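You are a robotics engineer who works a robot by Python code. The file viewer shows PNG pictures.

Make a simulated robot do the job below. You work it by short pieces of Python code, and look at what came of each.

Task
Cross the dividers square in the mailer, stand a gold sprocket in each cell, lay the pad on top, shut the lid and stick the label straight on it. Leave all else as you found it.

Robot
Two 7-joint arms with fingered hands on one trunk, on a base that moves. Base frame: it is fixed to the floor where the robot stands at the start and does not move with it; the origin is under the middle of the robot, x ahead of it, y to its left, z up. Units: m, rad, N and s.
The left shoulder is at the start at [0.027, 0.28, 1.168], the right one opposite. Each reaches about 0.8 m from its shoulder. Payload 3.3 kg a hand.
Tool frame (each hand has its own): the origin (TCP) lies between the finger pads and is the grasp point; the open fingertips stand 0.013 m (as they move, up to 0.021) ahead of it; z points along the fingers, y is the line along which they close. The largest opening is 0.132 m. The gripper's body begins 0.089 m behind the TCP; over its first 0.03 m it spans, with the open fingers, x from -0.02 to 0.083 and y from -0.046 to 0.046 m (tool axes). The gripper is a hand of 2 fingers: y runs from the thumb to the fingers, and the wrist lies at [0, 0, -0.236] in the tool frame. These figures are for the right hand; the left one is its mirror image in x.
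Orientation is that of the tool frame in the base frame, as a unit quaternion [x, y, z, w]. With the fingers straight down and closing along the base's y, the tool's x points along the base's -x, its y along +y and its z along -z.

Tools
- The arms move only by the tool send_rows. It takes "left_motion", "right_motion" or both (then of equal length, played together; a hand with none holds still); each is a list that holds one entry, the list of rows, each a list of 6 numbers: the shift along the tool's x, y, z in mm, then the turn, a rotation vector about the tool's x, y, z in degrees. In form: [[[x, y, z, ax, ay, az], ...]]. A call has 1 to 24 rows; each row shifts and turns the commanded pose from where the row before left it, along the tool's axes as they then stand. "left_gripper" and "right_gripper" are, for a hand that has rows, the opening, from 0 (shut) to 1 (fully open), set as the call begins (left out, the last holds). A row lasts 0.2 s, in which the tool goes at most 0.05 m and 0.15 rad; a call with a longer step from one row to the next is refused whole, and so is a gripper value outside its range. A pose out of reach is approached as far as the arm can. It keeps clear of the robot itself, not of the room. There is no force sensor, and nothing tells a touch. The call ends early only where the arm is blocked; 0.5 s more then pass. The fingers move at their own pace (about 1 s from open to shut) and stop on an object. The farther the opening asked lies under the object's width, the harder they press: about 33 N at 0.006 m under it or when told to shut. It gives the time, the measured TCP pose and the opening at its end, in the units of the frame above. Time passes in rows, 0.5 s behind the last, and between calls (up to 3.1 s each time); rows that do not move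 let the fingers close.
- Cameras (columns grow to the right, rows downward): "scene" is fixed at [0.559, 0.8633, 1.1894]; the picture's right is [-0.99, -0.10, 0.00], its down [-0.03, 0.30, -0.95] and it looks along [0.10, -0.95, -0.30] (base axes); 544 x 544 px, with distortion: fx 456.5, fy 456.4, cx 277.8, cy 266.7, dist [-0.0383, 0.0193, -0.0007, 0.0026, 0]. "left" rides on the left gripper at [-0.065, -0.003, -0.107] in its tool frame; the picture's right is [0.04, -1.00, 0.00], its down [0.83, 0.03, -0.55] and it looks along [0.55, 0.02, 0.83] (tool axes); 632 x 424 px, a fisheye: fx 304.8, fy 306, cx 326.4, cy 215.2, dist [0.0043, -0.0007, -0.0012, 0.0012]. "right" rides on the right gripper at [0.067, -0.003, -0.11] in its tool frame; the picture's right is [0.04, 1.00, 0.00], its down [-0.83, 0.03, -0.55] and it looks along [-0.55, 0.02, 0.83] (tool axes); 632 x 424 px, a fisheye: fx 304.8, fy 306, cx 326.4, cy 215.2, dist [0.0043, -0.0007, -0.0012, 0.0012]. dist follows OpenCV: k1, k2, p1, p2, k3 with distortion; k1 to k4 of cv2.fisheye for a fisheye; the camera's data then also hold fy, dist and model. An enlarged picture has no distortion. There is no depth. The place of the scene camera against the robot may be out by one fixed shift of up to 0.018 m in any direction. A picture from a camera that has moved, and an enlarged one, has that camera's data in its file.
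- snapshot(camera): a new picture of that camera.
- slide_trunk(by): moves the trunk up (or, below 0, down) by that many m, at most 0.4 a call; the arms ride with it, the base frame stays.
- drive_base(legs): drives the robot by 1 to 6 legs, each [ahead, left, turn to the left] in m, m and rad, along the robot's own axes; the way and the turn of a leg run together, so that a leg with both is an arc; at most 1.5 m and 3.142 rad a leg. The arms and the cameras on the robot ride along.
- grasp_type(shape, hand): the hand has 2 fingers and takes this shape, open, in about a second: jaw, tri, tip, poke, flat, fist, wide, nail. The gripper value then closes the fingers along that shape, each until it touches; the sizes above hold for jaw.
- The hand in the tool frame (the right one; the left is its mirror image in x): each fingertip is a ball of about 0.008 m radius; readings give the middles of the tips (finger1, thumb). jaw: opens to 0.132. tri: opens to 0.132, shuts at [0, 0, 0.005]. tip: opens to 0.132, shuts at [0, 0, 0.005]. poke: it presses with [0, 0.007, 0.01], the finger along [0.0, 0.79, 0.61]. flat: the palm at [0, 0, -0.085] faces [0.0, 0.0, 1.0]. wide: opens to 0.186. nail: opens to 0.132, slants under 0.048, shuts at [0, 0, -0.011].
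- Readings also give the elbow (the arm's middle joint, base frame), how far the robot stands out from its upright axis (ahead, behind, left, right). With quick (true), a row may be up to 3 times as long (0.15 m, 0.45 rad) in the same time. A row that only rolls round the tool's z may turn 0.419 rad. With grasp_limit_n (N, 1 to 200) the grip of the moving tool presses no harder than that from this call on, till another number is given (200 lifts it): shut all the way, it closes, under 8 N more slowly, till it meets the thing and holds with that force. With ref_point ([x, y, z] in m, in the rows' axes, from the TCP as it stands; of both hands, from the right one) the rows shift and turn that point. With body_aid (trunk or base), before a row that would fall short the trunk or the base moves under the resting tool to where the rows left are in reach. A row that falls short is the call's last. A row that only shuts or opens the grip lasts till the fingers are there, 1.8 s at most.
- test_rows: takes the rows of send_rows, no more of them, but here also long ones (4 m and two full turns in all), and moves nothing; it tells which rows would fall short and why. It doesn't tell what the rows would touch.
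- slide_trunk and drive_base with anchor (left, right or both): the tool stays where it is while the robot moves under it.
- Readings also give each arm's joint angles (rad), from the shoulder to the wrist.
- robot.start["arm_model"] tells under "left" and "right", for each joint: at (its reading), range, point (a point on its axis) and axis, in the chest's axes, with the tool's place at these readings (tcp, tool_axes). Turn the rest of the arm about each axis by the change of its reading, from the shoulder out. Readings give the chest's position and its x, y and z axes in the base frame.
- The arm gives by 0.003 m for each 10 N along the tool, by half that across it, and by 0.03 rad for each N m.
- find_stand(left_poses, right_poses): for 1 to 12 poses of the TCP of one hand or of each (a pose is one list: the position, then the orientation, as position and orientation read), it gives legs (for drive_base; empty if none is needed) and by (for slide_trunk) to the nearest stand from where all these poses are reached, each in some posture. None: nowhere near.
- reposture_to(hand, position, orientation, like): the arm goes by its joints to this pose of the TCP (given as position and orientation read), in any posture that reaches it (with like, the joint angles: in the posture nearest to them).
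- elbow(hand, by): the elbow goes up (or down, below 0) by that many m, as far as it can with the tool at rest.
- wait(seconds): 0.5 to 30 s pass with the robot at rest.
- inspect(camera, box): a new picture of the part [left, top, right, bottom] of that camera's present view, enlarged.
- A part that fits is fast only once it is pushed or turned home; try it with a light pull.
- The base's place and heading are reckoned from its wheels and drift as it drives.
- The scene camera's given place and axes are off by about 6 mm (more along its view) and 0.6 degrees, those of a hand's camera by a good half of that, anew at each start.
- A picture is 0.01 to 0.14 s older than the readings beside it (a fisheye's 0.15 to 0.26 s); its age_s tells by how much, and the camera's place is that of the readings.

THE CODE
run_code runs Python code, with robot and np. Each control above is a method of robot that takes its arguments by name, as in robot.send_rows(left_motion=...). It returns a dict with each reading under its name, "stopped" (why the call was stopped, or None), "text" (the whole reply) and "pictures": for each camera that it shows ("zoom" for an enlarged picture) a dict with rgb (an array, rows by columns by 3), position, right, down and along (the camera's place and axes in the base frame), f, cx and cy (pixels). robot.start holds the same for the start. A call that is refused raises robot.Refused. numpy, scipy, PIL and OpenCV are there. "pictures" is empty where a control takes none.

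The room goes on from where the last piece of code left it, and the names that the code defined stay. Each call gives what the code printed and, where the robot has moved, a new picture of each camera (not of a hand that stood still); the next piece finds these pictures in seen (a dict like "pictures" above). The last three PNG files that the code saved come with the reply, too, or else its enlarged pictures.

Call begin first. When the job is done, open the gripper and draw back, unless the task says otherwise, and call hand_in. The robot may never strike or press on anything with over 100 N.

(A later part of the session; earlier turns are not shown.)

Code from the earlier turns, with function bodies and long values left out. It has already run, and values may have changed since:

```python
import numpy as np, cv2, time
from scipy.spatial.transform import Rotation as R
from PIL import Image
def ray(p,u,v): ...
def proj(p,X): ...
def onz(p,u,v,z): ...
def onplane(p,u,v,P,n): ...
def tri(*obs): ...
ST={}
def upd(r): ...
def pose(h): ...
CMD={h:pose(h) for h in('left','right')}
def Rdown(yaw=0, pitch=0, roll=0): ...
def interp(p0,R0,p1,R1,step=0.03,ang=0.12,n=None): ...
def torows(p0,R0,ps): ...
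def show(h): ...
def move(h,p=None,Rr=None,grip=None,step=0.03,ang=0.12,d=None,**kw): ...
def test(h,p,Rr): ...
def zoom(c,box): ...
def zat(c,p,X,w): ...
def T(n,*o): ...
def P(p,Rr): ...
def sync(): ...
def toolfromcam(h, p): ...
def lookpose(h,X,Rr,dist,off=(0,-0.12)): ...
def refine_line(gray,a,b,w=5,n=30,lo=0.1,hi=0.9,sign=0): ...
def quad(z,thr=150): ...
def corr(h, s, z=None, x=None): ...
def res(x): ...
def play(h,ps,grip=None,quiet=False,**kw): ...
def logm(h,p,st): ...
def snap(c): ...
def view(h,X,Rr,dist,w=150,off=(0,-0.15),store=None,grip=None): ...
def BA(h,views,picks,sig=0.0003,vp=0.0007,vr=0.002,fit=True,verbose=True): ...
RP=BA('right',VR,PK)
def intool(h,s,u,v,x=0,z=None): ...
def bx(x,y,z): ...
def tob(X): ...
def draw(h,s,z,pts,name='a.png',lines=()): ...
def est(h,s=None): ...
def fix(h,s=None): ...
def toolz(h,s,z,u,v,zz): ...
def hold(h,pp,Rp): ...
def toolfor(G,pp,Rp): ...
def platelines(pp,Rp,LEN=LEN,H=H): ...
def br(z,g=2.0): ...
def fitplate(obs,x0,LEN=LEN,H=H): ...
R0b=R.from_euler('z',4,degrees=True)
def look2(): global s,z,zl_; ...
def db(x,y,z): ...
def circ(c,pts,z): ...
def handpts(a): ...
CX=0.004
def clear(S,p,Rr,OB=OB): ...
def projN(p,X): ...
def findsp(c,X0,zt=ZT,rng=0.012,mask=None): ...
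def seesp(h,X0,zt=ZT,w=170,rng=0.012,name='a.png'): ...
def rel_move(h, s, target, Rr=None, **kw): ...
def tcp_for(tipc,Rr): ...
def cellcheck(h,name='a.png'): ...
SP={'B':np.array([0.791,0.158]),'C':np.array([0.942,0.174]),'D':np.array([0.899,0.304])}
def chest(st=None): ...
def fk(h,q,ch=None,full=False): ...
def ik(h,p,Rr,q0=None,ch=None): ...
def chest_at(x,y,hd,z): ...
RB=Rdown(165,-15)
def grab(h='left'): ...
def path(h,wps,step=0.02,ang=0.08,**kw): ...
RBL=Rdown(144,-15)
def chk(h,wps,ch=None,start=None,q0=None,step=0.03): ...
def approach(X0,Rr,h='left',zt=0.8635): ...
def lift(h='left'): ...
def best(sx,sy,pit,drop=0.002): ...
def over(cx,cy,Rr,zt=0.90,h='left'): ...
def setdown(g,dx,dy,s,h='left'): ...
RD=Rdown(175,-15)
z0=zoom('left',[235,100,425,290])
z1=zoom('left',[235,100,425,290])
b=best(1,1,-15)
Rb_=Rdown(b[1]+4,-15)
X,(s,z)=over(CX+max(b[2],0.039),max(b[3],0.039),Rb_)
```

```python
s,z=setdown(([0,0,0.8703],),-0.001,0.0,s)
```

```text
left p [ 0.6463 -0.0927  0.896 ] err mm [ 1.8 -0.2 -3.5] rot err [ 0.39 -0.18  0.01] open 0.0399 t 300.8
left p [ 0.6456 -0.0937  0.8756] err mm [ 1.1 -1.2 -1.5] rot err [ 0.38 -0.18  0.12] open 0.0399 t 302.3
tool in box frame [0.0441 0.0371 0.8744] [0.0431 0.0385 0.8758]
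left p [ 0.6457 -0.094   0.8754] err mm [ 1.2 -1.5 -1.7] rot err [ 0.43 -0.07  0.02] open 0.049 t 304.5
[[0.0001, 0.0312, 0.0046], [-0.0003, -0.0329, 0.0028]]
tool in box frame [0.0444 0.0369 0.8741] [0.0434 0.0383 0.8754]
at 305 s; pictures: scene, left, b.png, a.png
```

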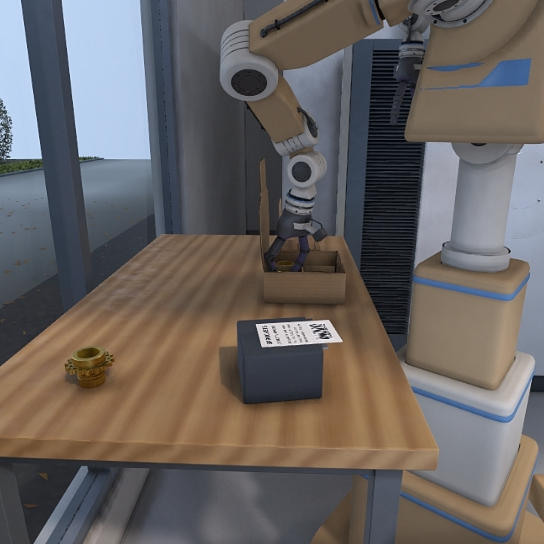

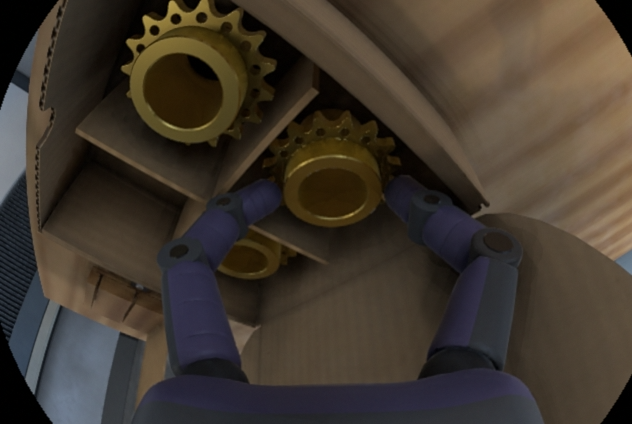

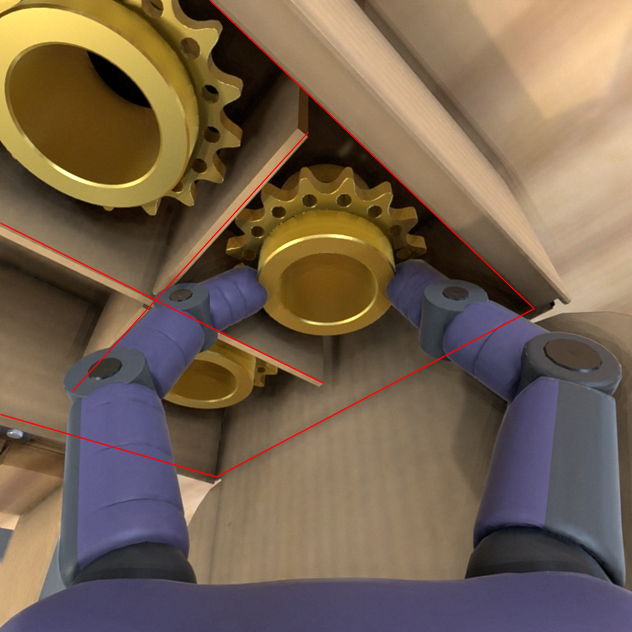

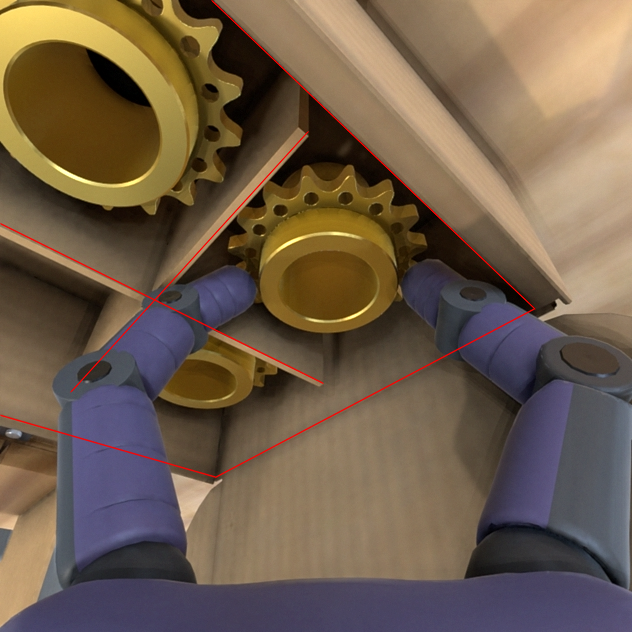

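```python
move('left',d=[0,0,0.012],step=0.003)
move('left',d=db(-0.005,0.0,0.03),step=0.008)
move('left',bx(0.0,0.06,0.96))
s,z=cellcheck('left','b.png')
RD=Rdown(185,-10)
path('left',[(bx(-0.01,0.19,0.96),RBL),(bx(0.12,0.25,0.96),RB),([0.84,0.24,0.97],RD)],step=0.035,ang=0.12)
X,s=approach(SP['D'],RD,zt=0.8646)
play('left',[CMD['left']]*4,grip=0.0);print(ST['left_fingertips'])
```

```text
left p [ 0.6473 -0.0928  0.8863] err mm [ 2.8 -0.3 -2.8] rot err [ 0.28 -0.14  0.  ] open 0.0492 t 306.2
left p [ 0.6418 -0.0943  0.9164] err mm [ 2.3 -1.5 -2.7] rot err [ 0.28 -0.14  0.  ] open 0.0496 t 307.2
left p [ 0.6007 -0.0775  0.9562] err mm [-0.3 -2.2 -3.8] rot err [ 0.3  -0.02  0.15] open 0.0496 t 308.1
tool in box frame [0.0011 0.0556 0.9538] [-0.0003  0.0579  0.9561]
left p [0.8385 0.2388 0.9687] err mm [-1.5 -1.2 -1.3] rot err [-0.21  0.33 -0.08] open 0.0496 t 312.6
left p [0.9022 0.2988 0.9751] err mm [-0.3 -0.6  0.5] rot err [-0.21  0.21 -0.08] open 0.0725 t 313.8
left p [0.9048 0.2987 0.9022] err mm [ 2.3 -0.7 -2.4] rot err [-0.09  0.33 -0.19] open 0.0725 t 315.5
sprocket [0.8979 0.3066 0.867 ] score 55.8 tool [0.9041 0.2983 0.9026] rel [ -6.2   8.3 -35.6]
left p [0.8962 0.3078 0.8811] err mm [ 0.6  0.2 -1.5] rot err [-0.09  0.33 -0.19] open 0.0494 t 317.3
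sprocket [0.8973 0.307  0.867 ] score 53.4 tool [0.8973 0.3076 0.8797] rel [ -0.   -0.6 -12.7]
left p [0.895  0.3083 0.8772] err mm [0.3 1.3 0.7] rot err [-0.09  0.33 -0.19] open 0.0538 t 318.4
sprocket [0.8979 0.3064 0.867 ] score 53.9 tool [0.8958 0.3067 0.8765] rel [ 2.2 -0.3 -9.5]
left p [0.8976 0.306  0.8685] err mm [ 1.5 -0.6 -0.4] rot err [-0.09  0.33 -0.19] open 0.0538 t 320.1
sprocket [0.8989 0.3068 0.867 ] score 54.8 tool [0.8999 0.3064 0.8673] rel [-1.   0.4 -0.3]
tip centre [0.9007 0.3065 0.8627] 0.8637714035608426 off [-1.8  0.3  4.3] [1.121, 1.005, -2.04, 0.838, -0.588, 0.208, 0.73]
left p [0.8976 0.3065 0.8688] err mm [ 1.5 -0.1 -0.1] rot err [-0.09  0.33 -0.19] open 0.0466 t 322.1
[[0.0002, 0.0338, 0.0062], [0.0001, -0.0309, 0.0053]]
at 322 s; pictures: scene, left, b.png, a.png
```

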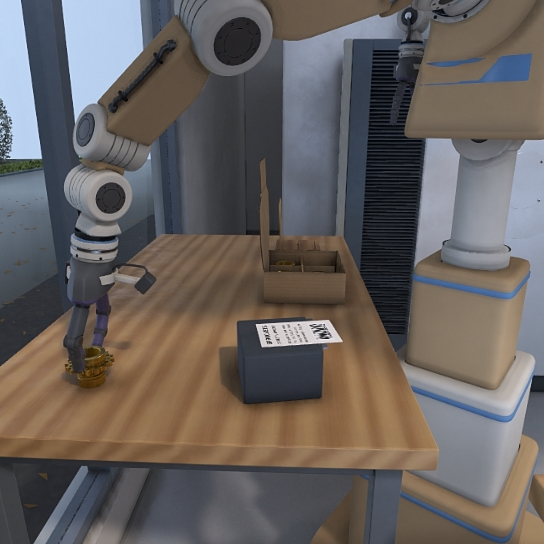

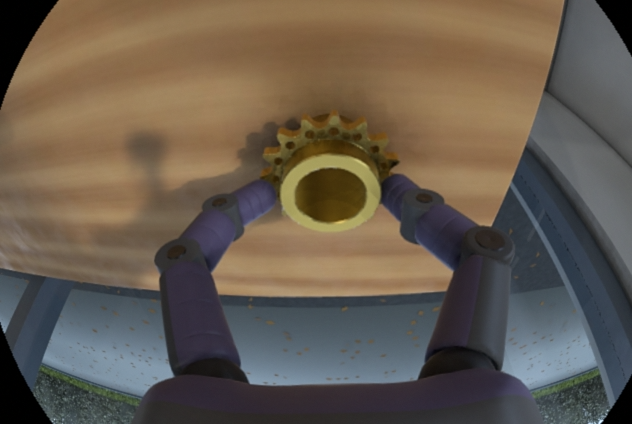

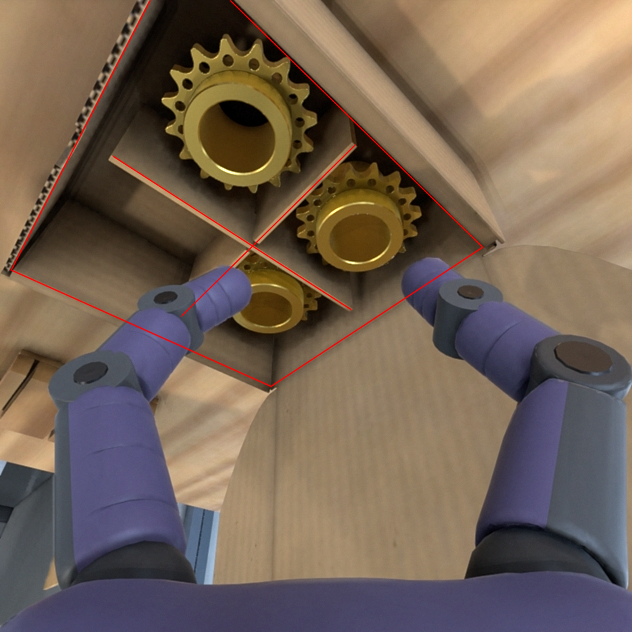

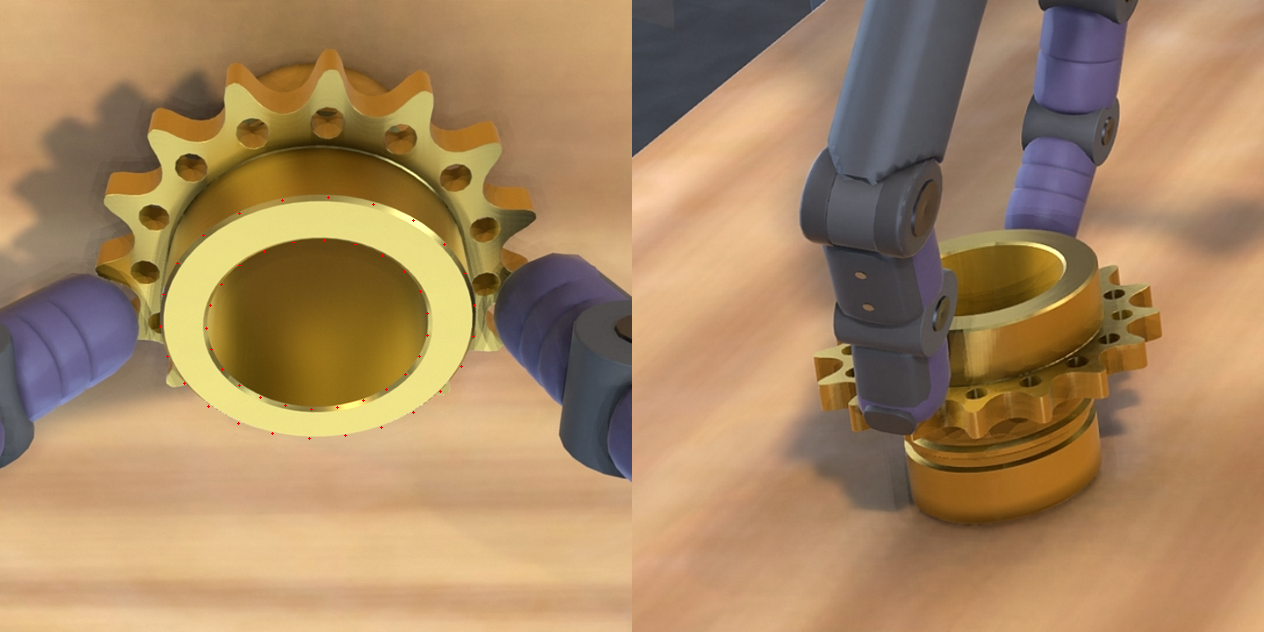

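```python
for k in range(3):
    play('left',[CMD['left']]*3,grip=0.41)
    move('left',d=[-0.0012 if k==0 else 0,0,0.0018 if k==0 else 0.0008])
    X,s,im=seesp('left',X,rng=0.004,w=190,name=None)
    print('tip centre',toolfromcam('left',s)[0]+RD.apply([0,0,0.0047]),pose('left')[0])
    play('left',[CMD['left']]*4,grip=0.0);print(ST['left_fingertips'])
    if 0.038<ST['left_opening']<0.044: gD=lift();print(gD[0]);break
```

```text
left p [0.8976 0.3061 0.8684] err mm [ 1.5 -0.5 -0.5] rot err [-0.09  0.33 -0.19] open 0.0547 t 323.5
left p [0.8961 0.3062 0.87  ] err mm [ 1.2 -0.4 -0.7] rot err [-0.09  0.33 -0.19] open 0.0547 t 324.2
sprocket [0.8985 0.3068 0.867 ] score 53.9 tool [0.8984 0.3062 0.8689] rel [ 0.1  0.6 -1.9]
tip centre [0.8992 0.3063 0.8643] [0.896  0.3062 0.8701]
left p [0.8959 0.3064 0.87  ] err mm [ 1.  -0.2 -0.7] rot err [-0.08  0.33 -0.3 ] open 0.041 t 326.2
[[-0.0007, 0.0283, 0.0055], [-0.0003, -0.0277, 0.0046]]
left p [0.8965 0.3063 0.8825] err mm [ 1.6 -0.3 -0.2] rot err [-0.09  0.33 -0.19] open 0.0404 t 327.8
left p [0.8948 0.307  0.9582] err mm [-0.1  0.4  0.5] rot err [-0.08  0.33 -0.3 ] open 0.0402 t 329.7
fix left [-0.2 -0.1 -0.4] [-0.16  0.35 -0.13]
[0.8972 0.3064 0.8693]
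at 330 s; pictures: scene, left, b.png
```

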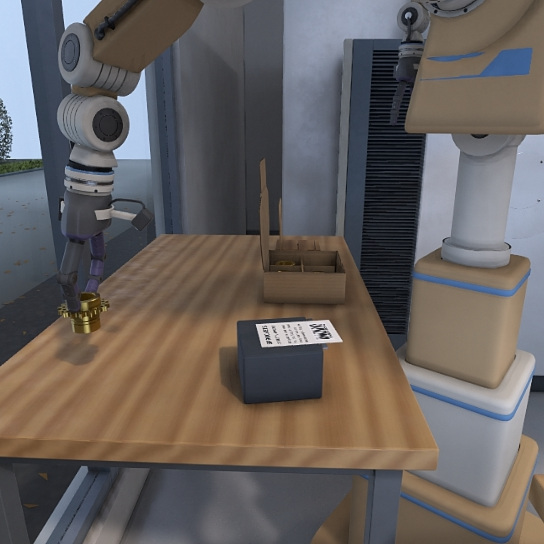

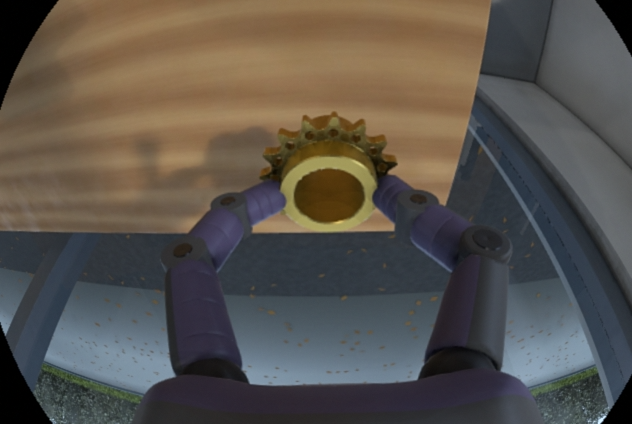

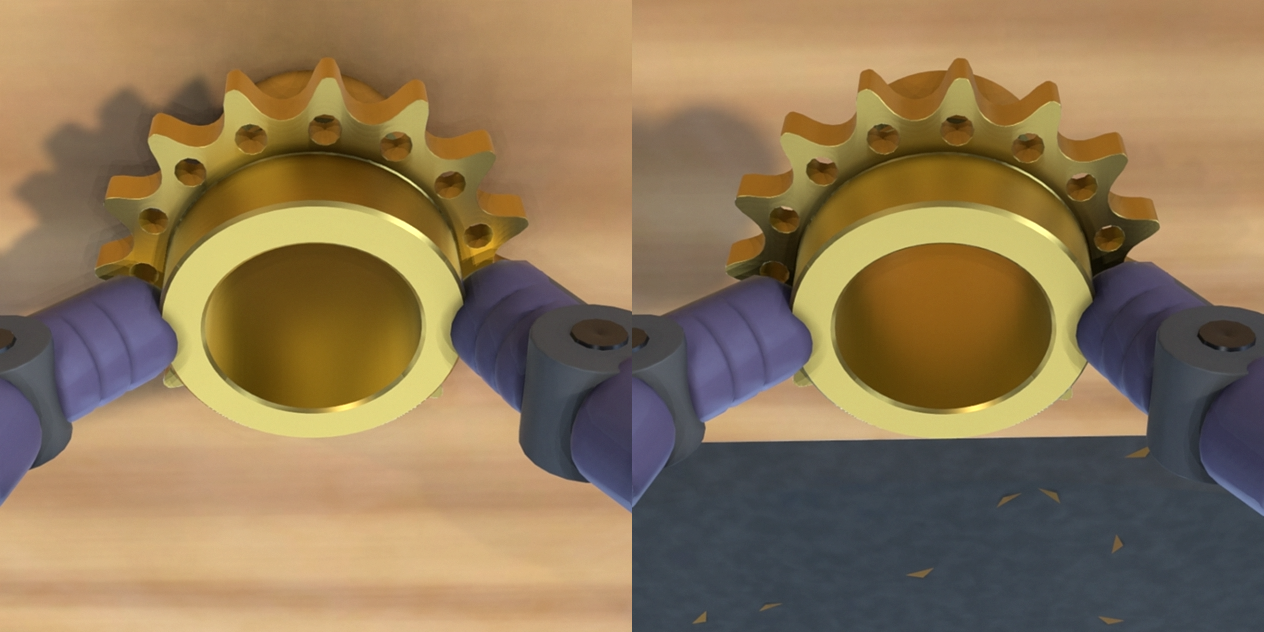

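```python
b=best(-1,-1,-10)
Rb_=Rdown(b[1]+4,-10)
path('left',[(bx(0.12,0.26,0.958),Rdown(165,-10)),(bx(-0.01,0.19,0.958),Rb_),(bx(-0.03,0.0,0.958),Rb_)])
X,(s,z)=over(CX-0.0005-max(b[2],0.039),-0.001-max(b[3],0.039),Rb_)
```

```text
(np.float64(-0.6), 135, 0.038, 0.038, {'front': -0.6, 'R': 0.5, 'd2': 1.9})
(np.float64(-1.4), 135, 0.039, 0.038, {'front': -1.4, 'R': 0.5, 'd2': 1.9})
(np.float64(-1.4), 135, 0.04, 0.038, {'front': -1.4, 'R': 0.5, 'd2': 1.9})
left p [ 0.5773 -0.1402  0.957 ] err mm [ 2.  -2.9 -1. ] rot err [ 0.28 -0.43 -0.11] open 0.0402 t 338.1
left p [ 0.5742 -0.1781  0.9526] err mm [ 2.2 -1.1 -2. ] rot err [ 0.   -0.2  -0.13] open 0.0401 t 339.8
left p [ 0.574  -0.1764  0.9021] err mm [ 2.   0.6 -2.5] rot err [ 0.12 -0.24 -0.23] open 0.04 t 341.2
sprocket [ 0.5743 -0.1768  0.9001] score 47.3 tool [ 0.5749 -0.1761  0.9019] rel [-0.6 -0.7 -1.7]
sprocket in box [-0.0337 -0.0393  0.9001] want -0.0355 -0.04
tool in box frame [-0.033  -0.0387  0.9019] [-0.0337 -0.0393  0.9021]
at 343 s; pictures: scene, left, a.png
```

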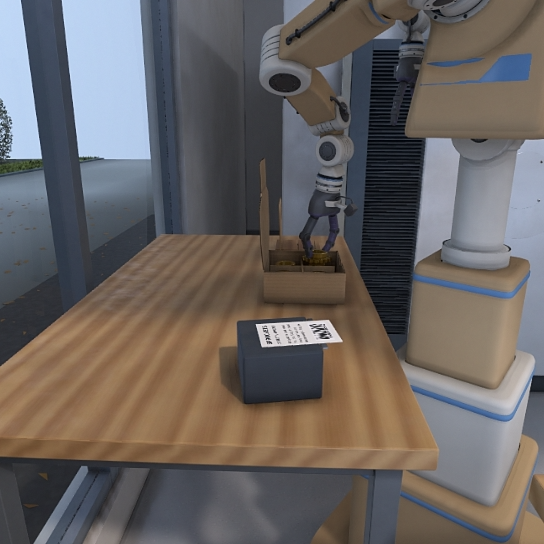

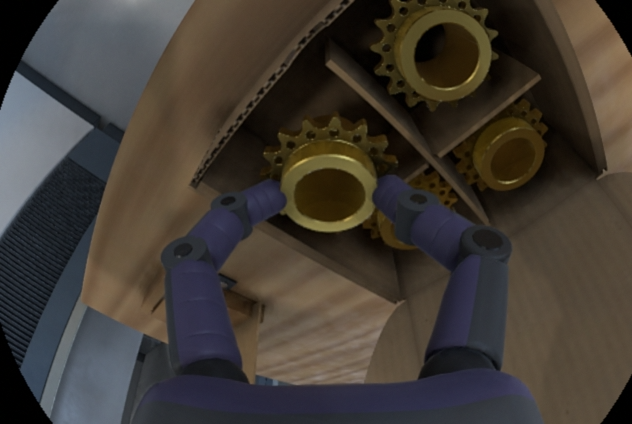

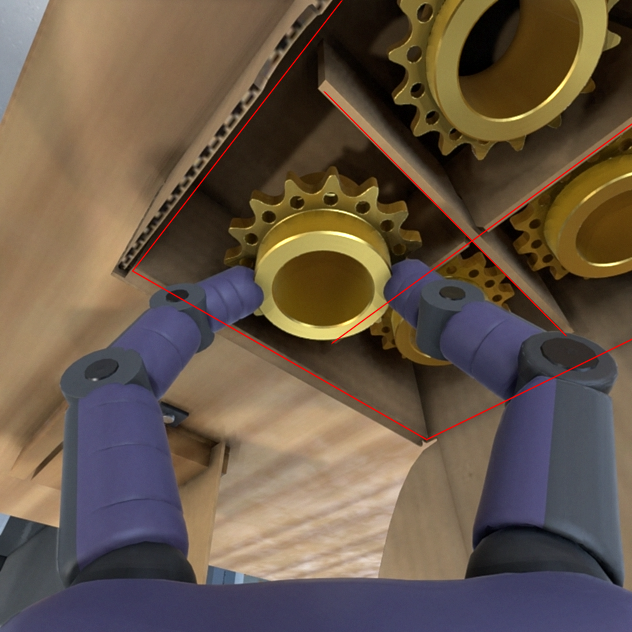

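```python
s,z=setdown(([0,0,0.8695],),-0.0015,-0.0005,s)
move('left',d=[0,0,0.012],step=0.003)
move('left',d=db(0,0.002,0.03),step=0.008)
move('left',bx(-0.02,0.0,1.0),Rdown(139,0),grip=0.8)
s,z=cellcheck('left','a.png')
```

```text
left p [ 0.574  -0.1774  0.8978] err mm [ 3.5  0.2 -1.8] rot err [ 0.01 -0.2  -0.24] open 0.04 t 343.5
left p [ 0.5729 -0.1782  0.8742] err mm [ 2.4 -0.6 -2.1] rot err [ 0.   -0.2  -0.13] open 0.04 t 345.0
tool in box frame [-0.0349 -0.0408  0.8737] [-0.0353 -0.0406  0.8744]
left p [ 0.5723 -0.178   0.8746] err mm [ 1.8 -0.4 -1.7] rot err [ 0.   -0.2  -0.13] open 0.0492 t 346.9
[[0.0005, 0.0323, 0.0047], [-0.0001, -0.0324, 0.004]]
tool in box frame [-0.0345 -0.041   0.8739] [-0.0358 -0.0404  0.8746]
left p [ 0.5717 -0.1776  0.8865] err mm [ 1.2  0.  -1.8] rot err [ 0.01 -0.2  -0.24] open 0.0492 t 348.5
left p [ 0.5719 -0.1749  0.9177] err mm [ 1.5  0.8 -0.6] rot err [ 0.01 -0.2  -0.24] open 0.0492 t 349.8
left p [ 0.5873 -0.1361  1.0002] err mm [2.1 0.5 0.2] rot err [-0.12 -0.32 -0.04] open 0.1016 t 351.0
tool in box frame [-0.0179 -0.0013  1.0001] [-0.0178  0.0001  1.0007]
at 351 s; pictures: scene, left, b.png, a.png
```

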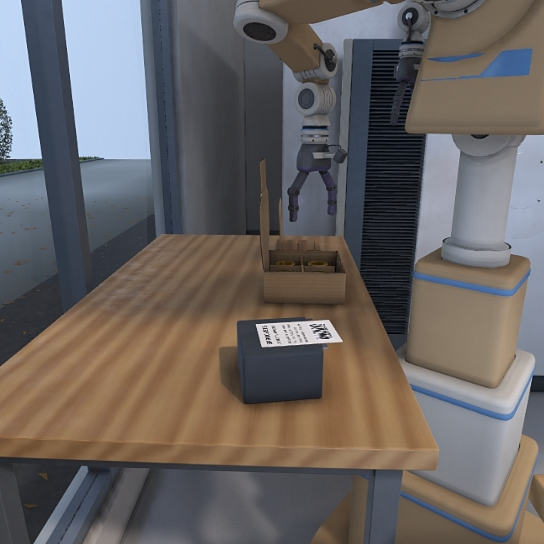

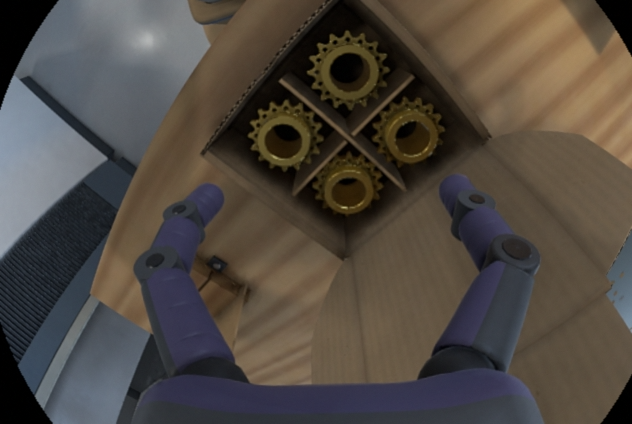

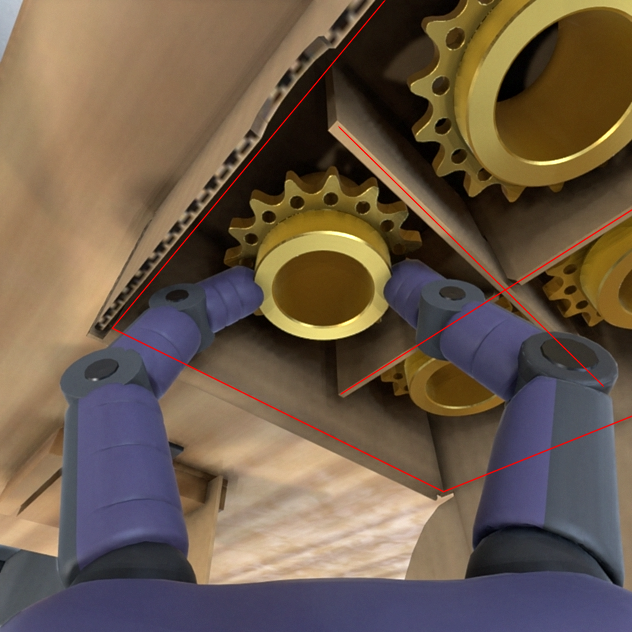

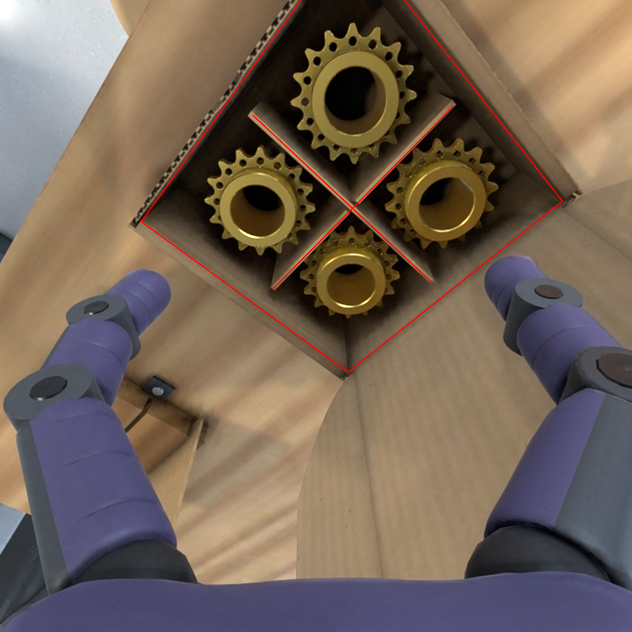

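```python
path('left',[(bx(-0.02,0.1,0.97),Rdown(139,0)),(bx(-0.01,0.22,0.97),Rdown(139,0)),([0.74,0.17,1.0],Rdown(139,0)),([0.76,0.17,1.1],Rdown(139,0))],step=0.035,grip=0.3)
x_,y_,h_=ST['robot x, y, heading']
d=R.from_euler('z',-0.069).apply([0.22-x_,-0.17-y_,0])
r=upd(robot.drive_base(legs=[[0,0,0.069-h_],[float(d[0]),float(d[1]),0]]));sync();print(ST['robot x, y, heading'],ST['left_position'],ST['right_position'])
r=upd(robot.slide_trunk(by=-0.1));sync();print(ST['chest position'],ST['left_position'],ST['right_position'])
```

```text
left p [0.7663 0.1717 1.0976] err mm [ 6.3  1.7 -2.4] rot err [-0.12 -0.32 -0.04] open 0.0402 t 355.7
[0.2173, -0.169, 0.066] [0.5081, 0.2937, 1.0996] [0.5116, -0.4004, 1.2007]
[0.2249, -0.1682, 1.2857] [0.5083, 0.2943, 0.999] [0.5106, -0.3985, 1.1006]
at 361 s; pictures: scene, right, left
```

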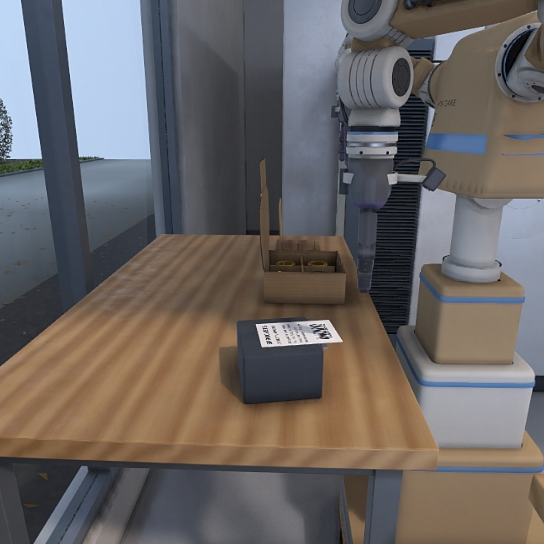

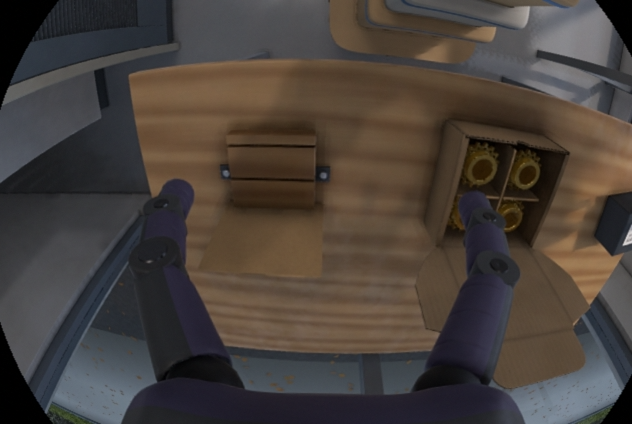

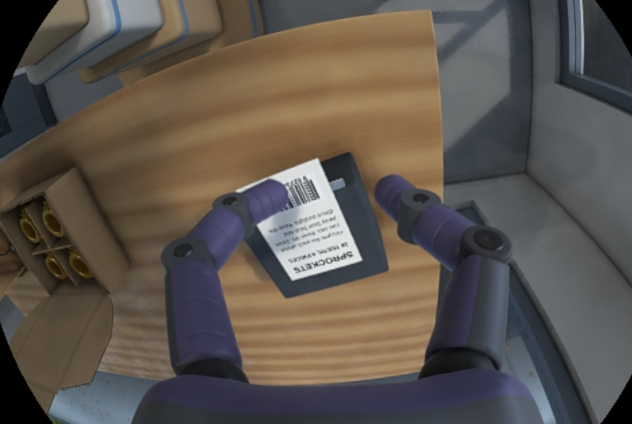

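```python
RP1=Rdown(-85.8,0,5)
wps=[([0.69,-0.46,1.03],Rdown(-40)),([0.694,-0.46,0.965],RP1),([0.694,-0.46,1.06],RP1),([0.61,-0.44,1.08],Rdown(4,0,5)),(bx(0,-0.24,1.04),Rdown(4,0,70)),(bx(0,-0.06,1.0),Rdown(4,0,70)),(bx(0,-0.06,0.92),Rdown(4,0,70)),(bx(0,-0.12,0.92),Rdown(4,0,70))]
o,q=chk('right',wps);print(o,q)
move('right',[0.66,-0.46,1.06],Rdown(-40),grip=0.5)
move('right',[0.69,-0.46,1.04],Rdown(-85.8))
upd(robot.wait(seconds=0.5));s=snap('right');z=zoom('right',[170,20,490,340]);Image.fromarray(br(z,1.3)).save('a.png')
```

```text
[(np.float64(0.0), 2.26, 1.38), (np.float64(0.0), 1.47, 1.47), (np.float64(0.0), 1.49, 1.49), (np.float64(0.0), 1.88, 1.88), (np.float64(0.0), 1.87, 1.54), (np.float64(0.0), 1.66, 1.65), (np.float64(0.0), 1.57, 1.39), (np.float64(0.0), 1.39, 1.37)] [ 1.0629  0.7559 -1.7611  1.374  -0.196   0.7448  0.7893]
right p [ 0.6584 -0.4614  1.0591] err mm [-1.6 -1.4 -0.9] rot err [ 0.18 -0.19 -0.01] open 0.0646 t 363.0
right p [ 0.6906 -0.4618  1.0402] err mm [ 0.6 -1.8  0.2] rot err [ 0.17 -0.16 -0.01] open 0.0659 t 365.1
at 366 s; pictures: scene, right, a.png
```

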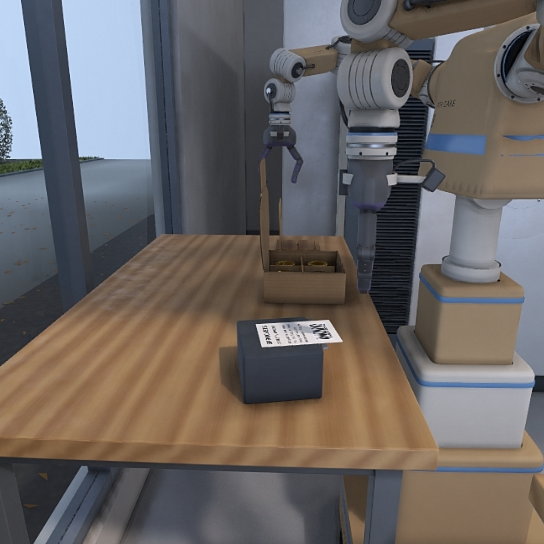

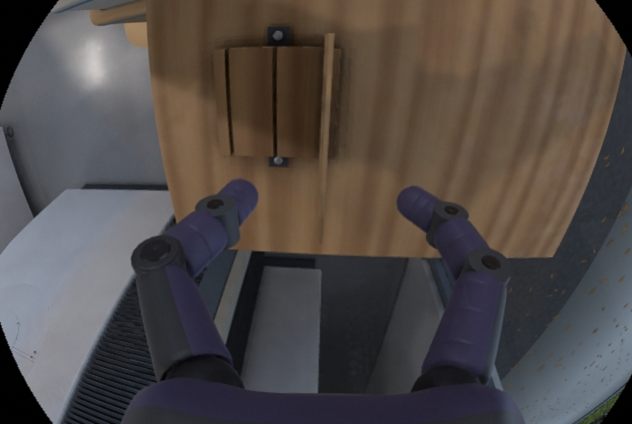

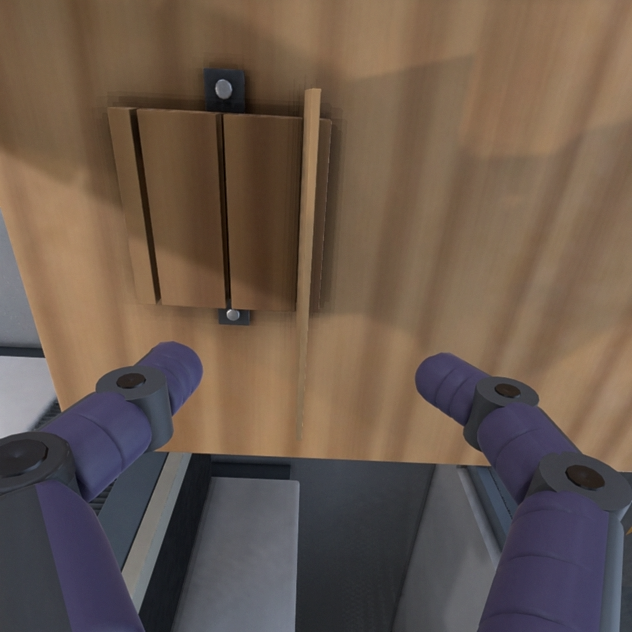

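```python
c=corr('right',s,z)
print(onz(c,224,89,0.826)-RP['sL'],onz(c,233,315,0.826)-RP['sR'])
pa,pb=onz(c,316,89,0.971),onz(c,301,440,0.971);print(pa,pb,np.linalg.norm(pa-pb),np.degrees(np.arctan2(*(pa-pb)[[1,0]])))
pc=(pa+pb)/2
RP1=Rdown(-85.8,0,3)
rel_move('right',s,[pc[0],pc[1],0.99],RP1,grip=0.2,step=0.015)
upd(robot.wait(seconds=0.5));s=snap('right');z=zoom('right',[170,20,490,340]);t,Rt=toolfromcam('right',s)
draw('right',s,z,[pa,pb,pc,[t[0],t[1],0.971]]);print(t)
```

```text
[-0.0005 -0.0013 -0.0002] [-0.0018 -0.001  -0.    ]
[ 0.6854 -0.388   0.971 ] [ 0.6969 -0.537   0.971 ] 0.1494474676342413 94.41392436663207
right p [ 0.6905 -0.4626  0.9901] err mm [ 1.5 -0.8 -0.9] rot err [ 0.4   0.07 -0.02] open 0.0208 t 366.8
[ 0.69   -0.4621  0.9908]
at 367 s; pictures: scene, right, a.png
```

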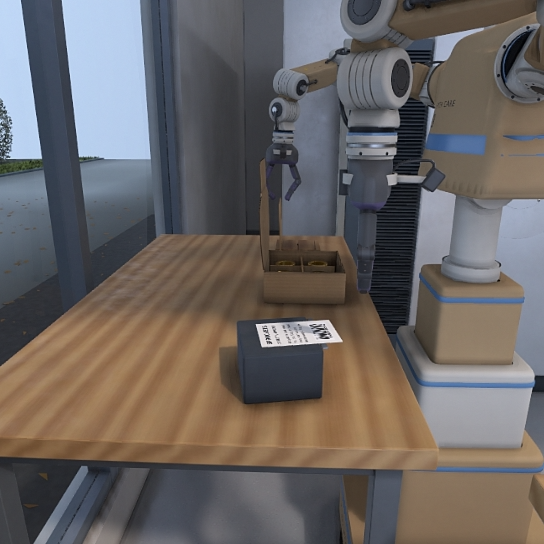

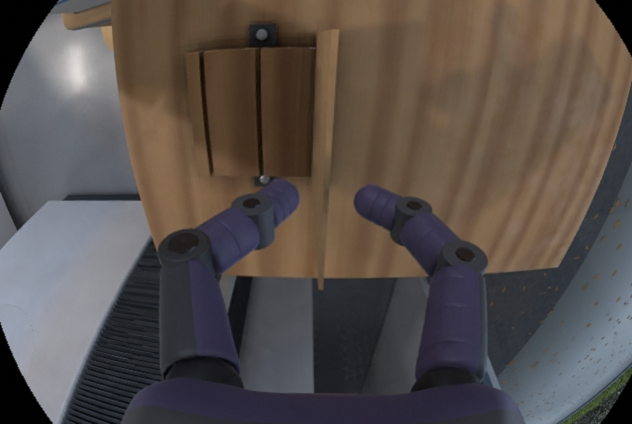

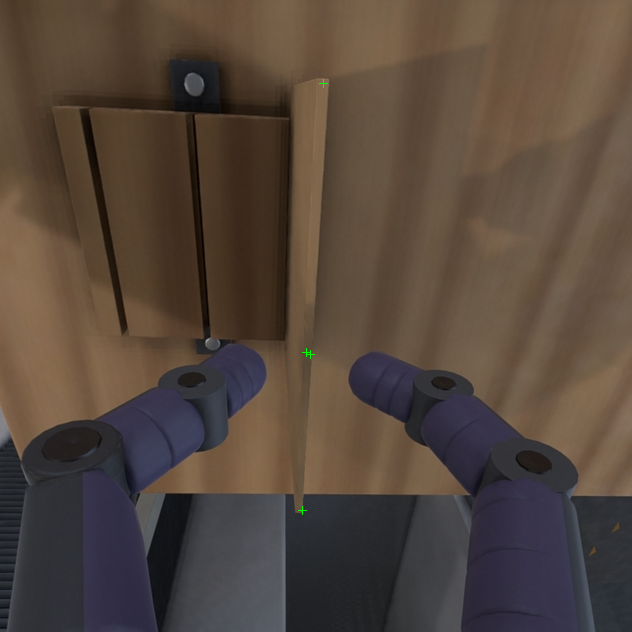

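```python
c2=corr('right',s,z)
pb,e=tri((c,301,440),(c2,299,513));print(pb,e)
pa=onz(c2,322,79,pb[2]);print(pa,np.linalg.norm(pa-pb))
for z_ in(0.971,0.973,0.975): print(z_,np.linalg.norm(onz(c2,322,79,z_)-onz(c2,299,513,z_)))
ztop=0.973;pc=(onz(c2,322,79,ztop)+onz(c2,299,513,ztop))/2
rel_move('right',s,[pc[0],pc[1],ztop-0.0065],step=0.008)
play('right',[CMD['right']]*4,grip=0.0);print(ST['right_fingertips'])
upd(robot.wait(seconds=0.5));s=snap('right');za=zoom('right',[170,20,490,340]);gP=est('right',s);print(gP[0])
move('right',d=[0,0,0.025],step=0.006)
move('right',d=[0,0,0.05],step=0.012)
upd(robot.wait(seconds=0.5));s=snap('right');z=zoom('right',[170,20,490,340])
Image.fromarray(np.hstack([br(za,1.3),br(z,1.3)])).save('a.png')
```

```text
[ 0.6959 -0.5336  0.9756] [0.0008 0.0008]
[ 0.6848 -0.3874  0.9756] 0.1466039175869122
0.971 0.15203162196206912
0.973 0.1497954531200013
0.975 0.14755928427793333
right p [ 0.69   -0.4615  0.9661] err mm [ 0.7  0.3 -0.7] rot err [ 0.49 -0.01  0.07] open 0.0267 t 368.5
right p [ 0.6905 -0.4618  0.966 ] err mm [ 1.2 -0.  -0.8] rot err [0.24 0.06 0.07] open 0.0001 t 370.3
[[0.0002, 0.0074, 0.0047], [-0.0001, -0.0034, 0.0041]]
[ 0.6899 -0.4617  0.9663]
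right p [ 0.6892 -0.4617  0.9908] err mm [-0.1  0.1 -1. ] rot err [0.24 0.06 0.07] open 0.0001 t 372.1
right p [ 0.6885 -0.4623  1.042 ] err mm [-0.8 -0.5  0.2] rot err [0.24 0.06 0.07] open 0.0001 t 373.7
at 374 s; pictures: scene, right, a.png
```

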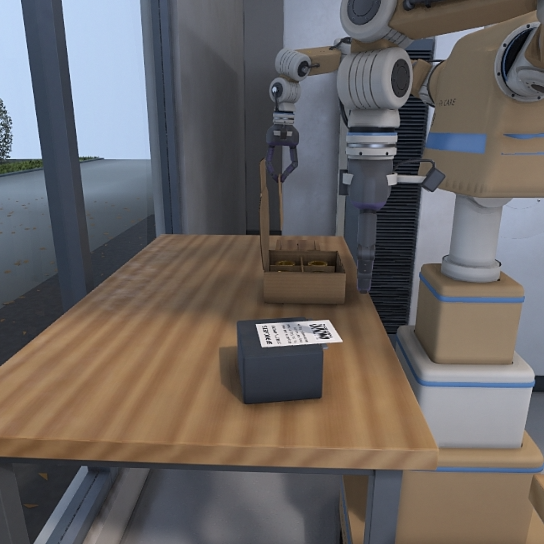

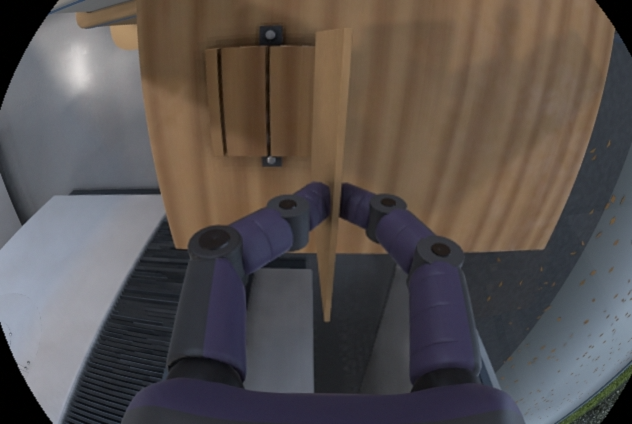

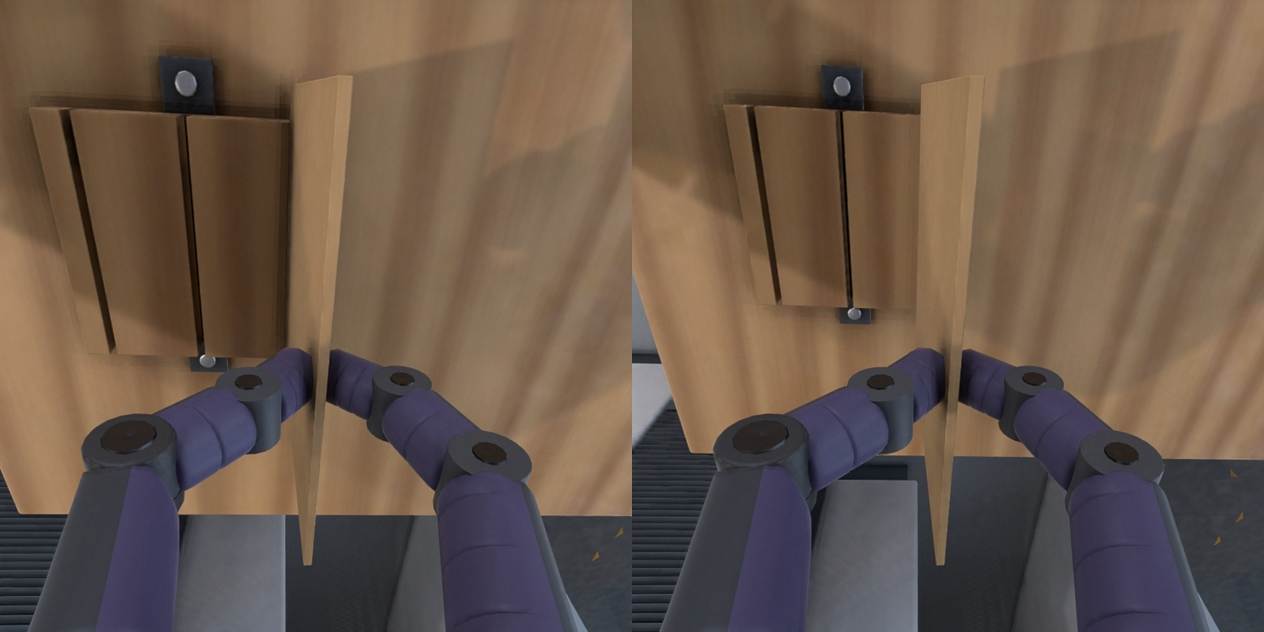

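```python
path('left',[(bx(-0.03,0.24,1.03),Rdown(140,0)),(bx(-0.01,0.2,1.0),Rdown(94,-15))],grip=0.6,step=0.03,ang=0.12)
fix('right',s)
path('right',[([0.66,-0.455,1.06],Rdown(-60,0,3)),([0.61,-0.44,1.07],Rdown(4,0,5)),(bx(-0.015,-0.25,1.06),Rdown(4,0,68)),(bx(-0.012,-0.09,1.01),Rdown(4,0,68))],step=0.018,ang=0.07)
upd(robot.wait(seconds=0.5));s=snap('right');z=zoom('right',[130,0,530,400]);fix('right',s)
sl=snap('left');zl_=zat('left',sl,bx(0,0,0.94),300)
Image.fromarray(np.hstack([br(z,1.4),br(zl_,1.4)])).save('a.png')
```

```text
left p [0.5812 0.0621 1.0007] err mm [-0.1 -1.5  0.7] rot err [ 0.04 -0.29  0.08] open 0.0773 t 377.7
fix right [-0.3 -0.7 -0.8] [ 0.3   0.15 -0.02]
right p [ 0.5979 -0.2233  1.0116] err mm [-1.6  2.5  1.6] rot err [ 0.28 -0.01 -0.28] open 0.0001 t 389.5
fix right [-0.9  1.1  1.7] [ 0.13 -0.06 -0.38]
at 390 s; pictures: scene, right, left, a.png
```

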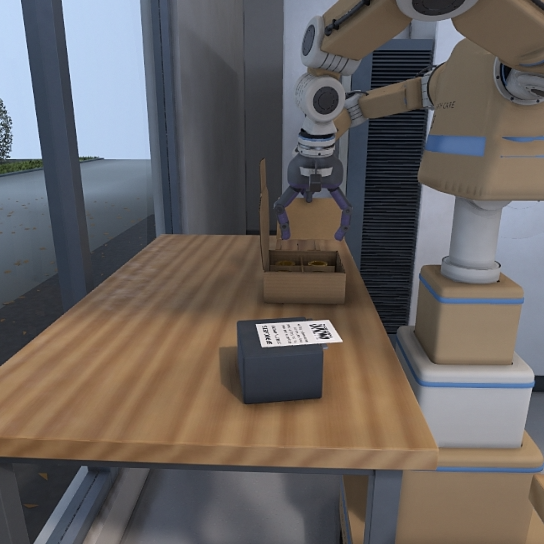

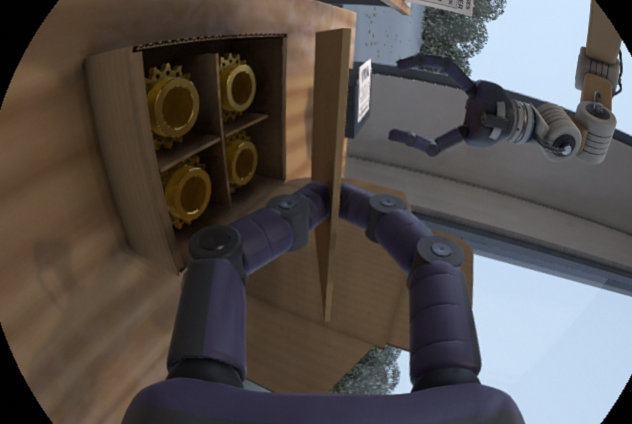

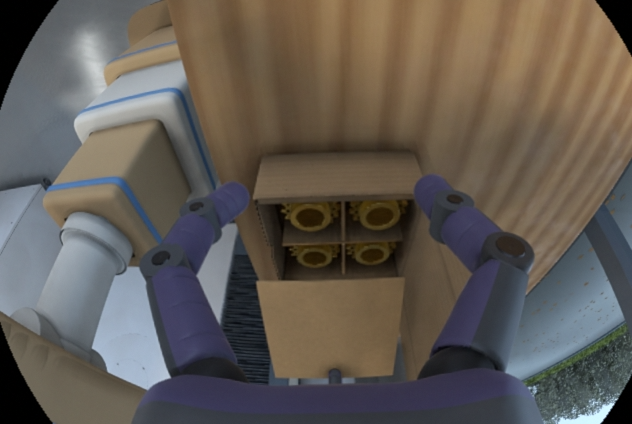

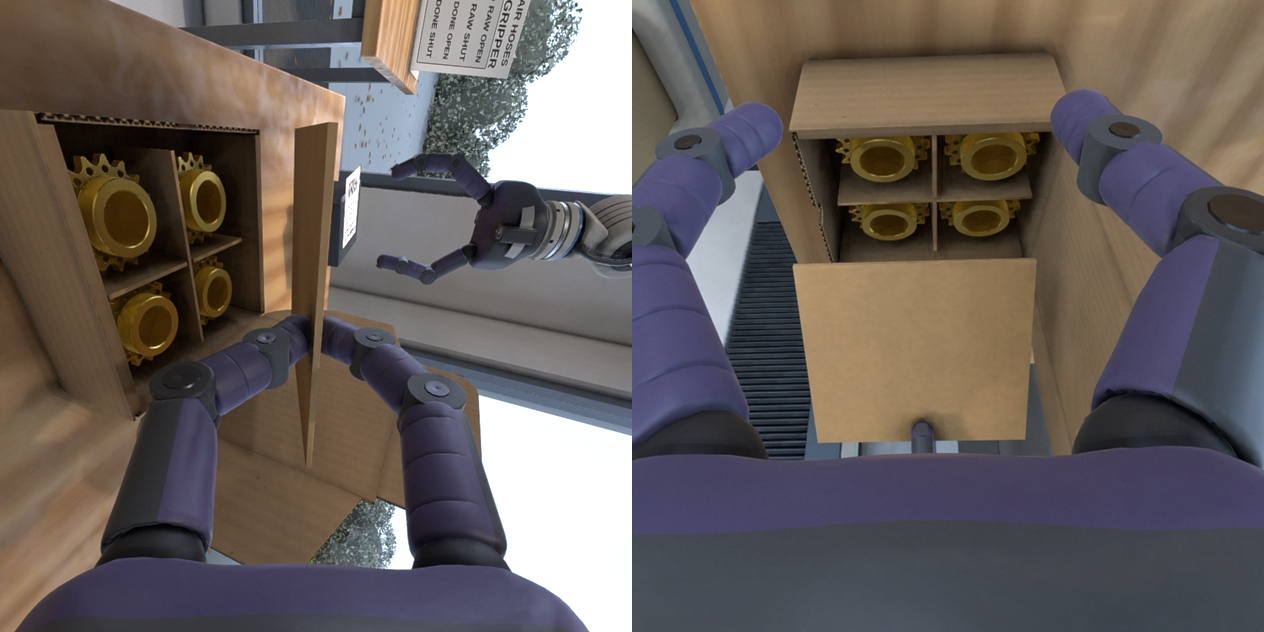

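```python
cr=corr('right',s,z);cl=corr('left',sl,zl_)
obs=[(cl,(-1,1),(161,264)),(cl,(1,1),(404,258)),(cl,(-1,0),(185,442)),(cl,(1,0),(393,440)),(cr,(-1,0),(333,122)),(cr,(-1,1),(296,127)),(cr,(1,0),(309,467))]
Rp0=R.from_euler('z',4,degrees=True)*R.from_euler('x',65,degrees=True)
for L_,H_ in[(0.147,0.147),(0.147,0.15),(0.15,0.15),(0.145,0.149)]:
    pp,Rp=fitplate(obs,(CMD['right'][0],Rp0),L_,H_);print(L_,H_,tob(pp),(R0b.inv()*Rp).as_euler('xyz',degrees=True))
for k,ob in dict(nf=[(cl,185,442),(cr,333,122)],ff=[(cl,161,264),(cr,296,127)],nb=[(cl,393,440),(cr,309,467)]).items():
    X,e=tri(*ob);print(k,tob(X),e)
zl2=zat('left',sl,bx(0,0,0.88),190)
C=[bx(a*0.085,b*0.092,0.8886) for a,b in[(1,1),(1,-1),(-1,-1),(-1,1)]]
zz=dict(zl2);zz['rgb']=br(zl2,1.6);draw('left',sl,zz,C+[bx(CX,0,0.8755)]);
```

```text
fit res mm [ 0.7  0.7 -0.2  0.5  1.  -0.2 -0.  -0.8  0.2 -0.2 -0.4  0.2  0.2 -0.5]
0.147 0.147 [-0.0139 -0.0968  1.0181] [61.7115 -0.444   0.0968]
fit res mm [ 0.2 -0.1 -0.1 -0.4  1.1  0.1 -0.  -0.4 -0.  -0.3  0.3  0.   0.3  0.3]
0.147 0.15 [-0.0139 -0.0977  1.0185] [62.1091 -0.5098  0.2303]
fit res mm [-0.3 -0.4  1.5 -1.   0.9 -0.1  1.7 -0.8  0.  -0.8  0.3 -0.9  0.4  1.2]
0.15 0.15 [-0.0125 -0.0968  1.0182] [62.09   -0.4553  0.4547]
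fit res mm [ 0.8  0.4 -1.3  0.4  1.1  0.1 -1.2 -0.3 -0.   0.   0.   0.7  0.3 -0.6]
0.145 0.149 [-0.0147 -0.098   1.0185] [61.9844 -0.5194  0.0368]
nf [-0.0881 -0.0962  1.0176] [0.0009 0.0009]
ff [-0.0875  0.0343  0.9476] [0.0002 0.0002]
nb [ 0.0595 -0.0975  1.0192] [0.0004 0.0004]
at 390 s; pictures: a.png
```

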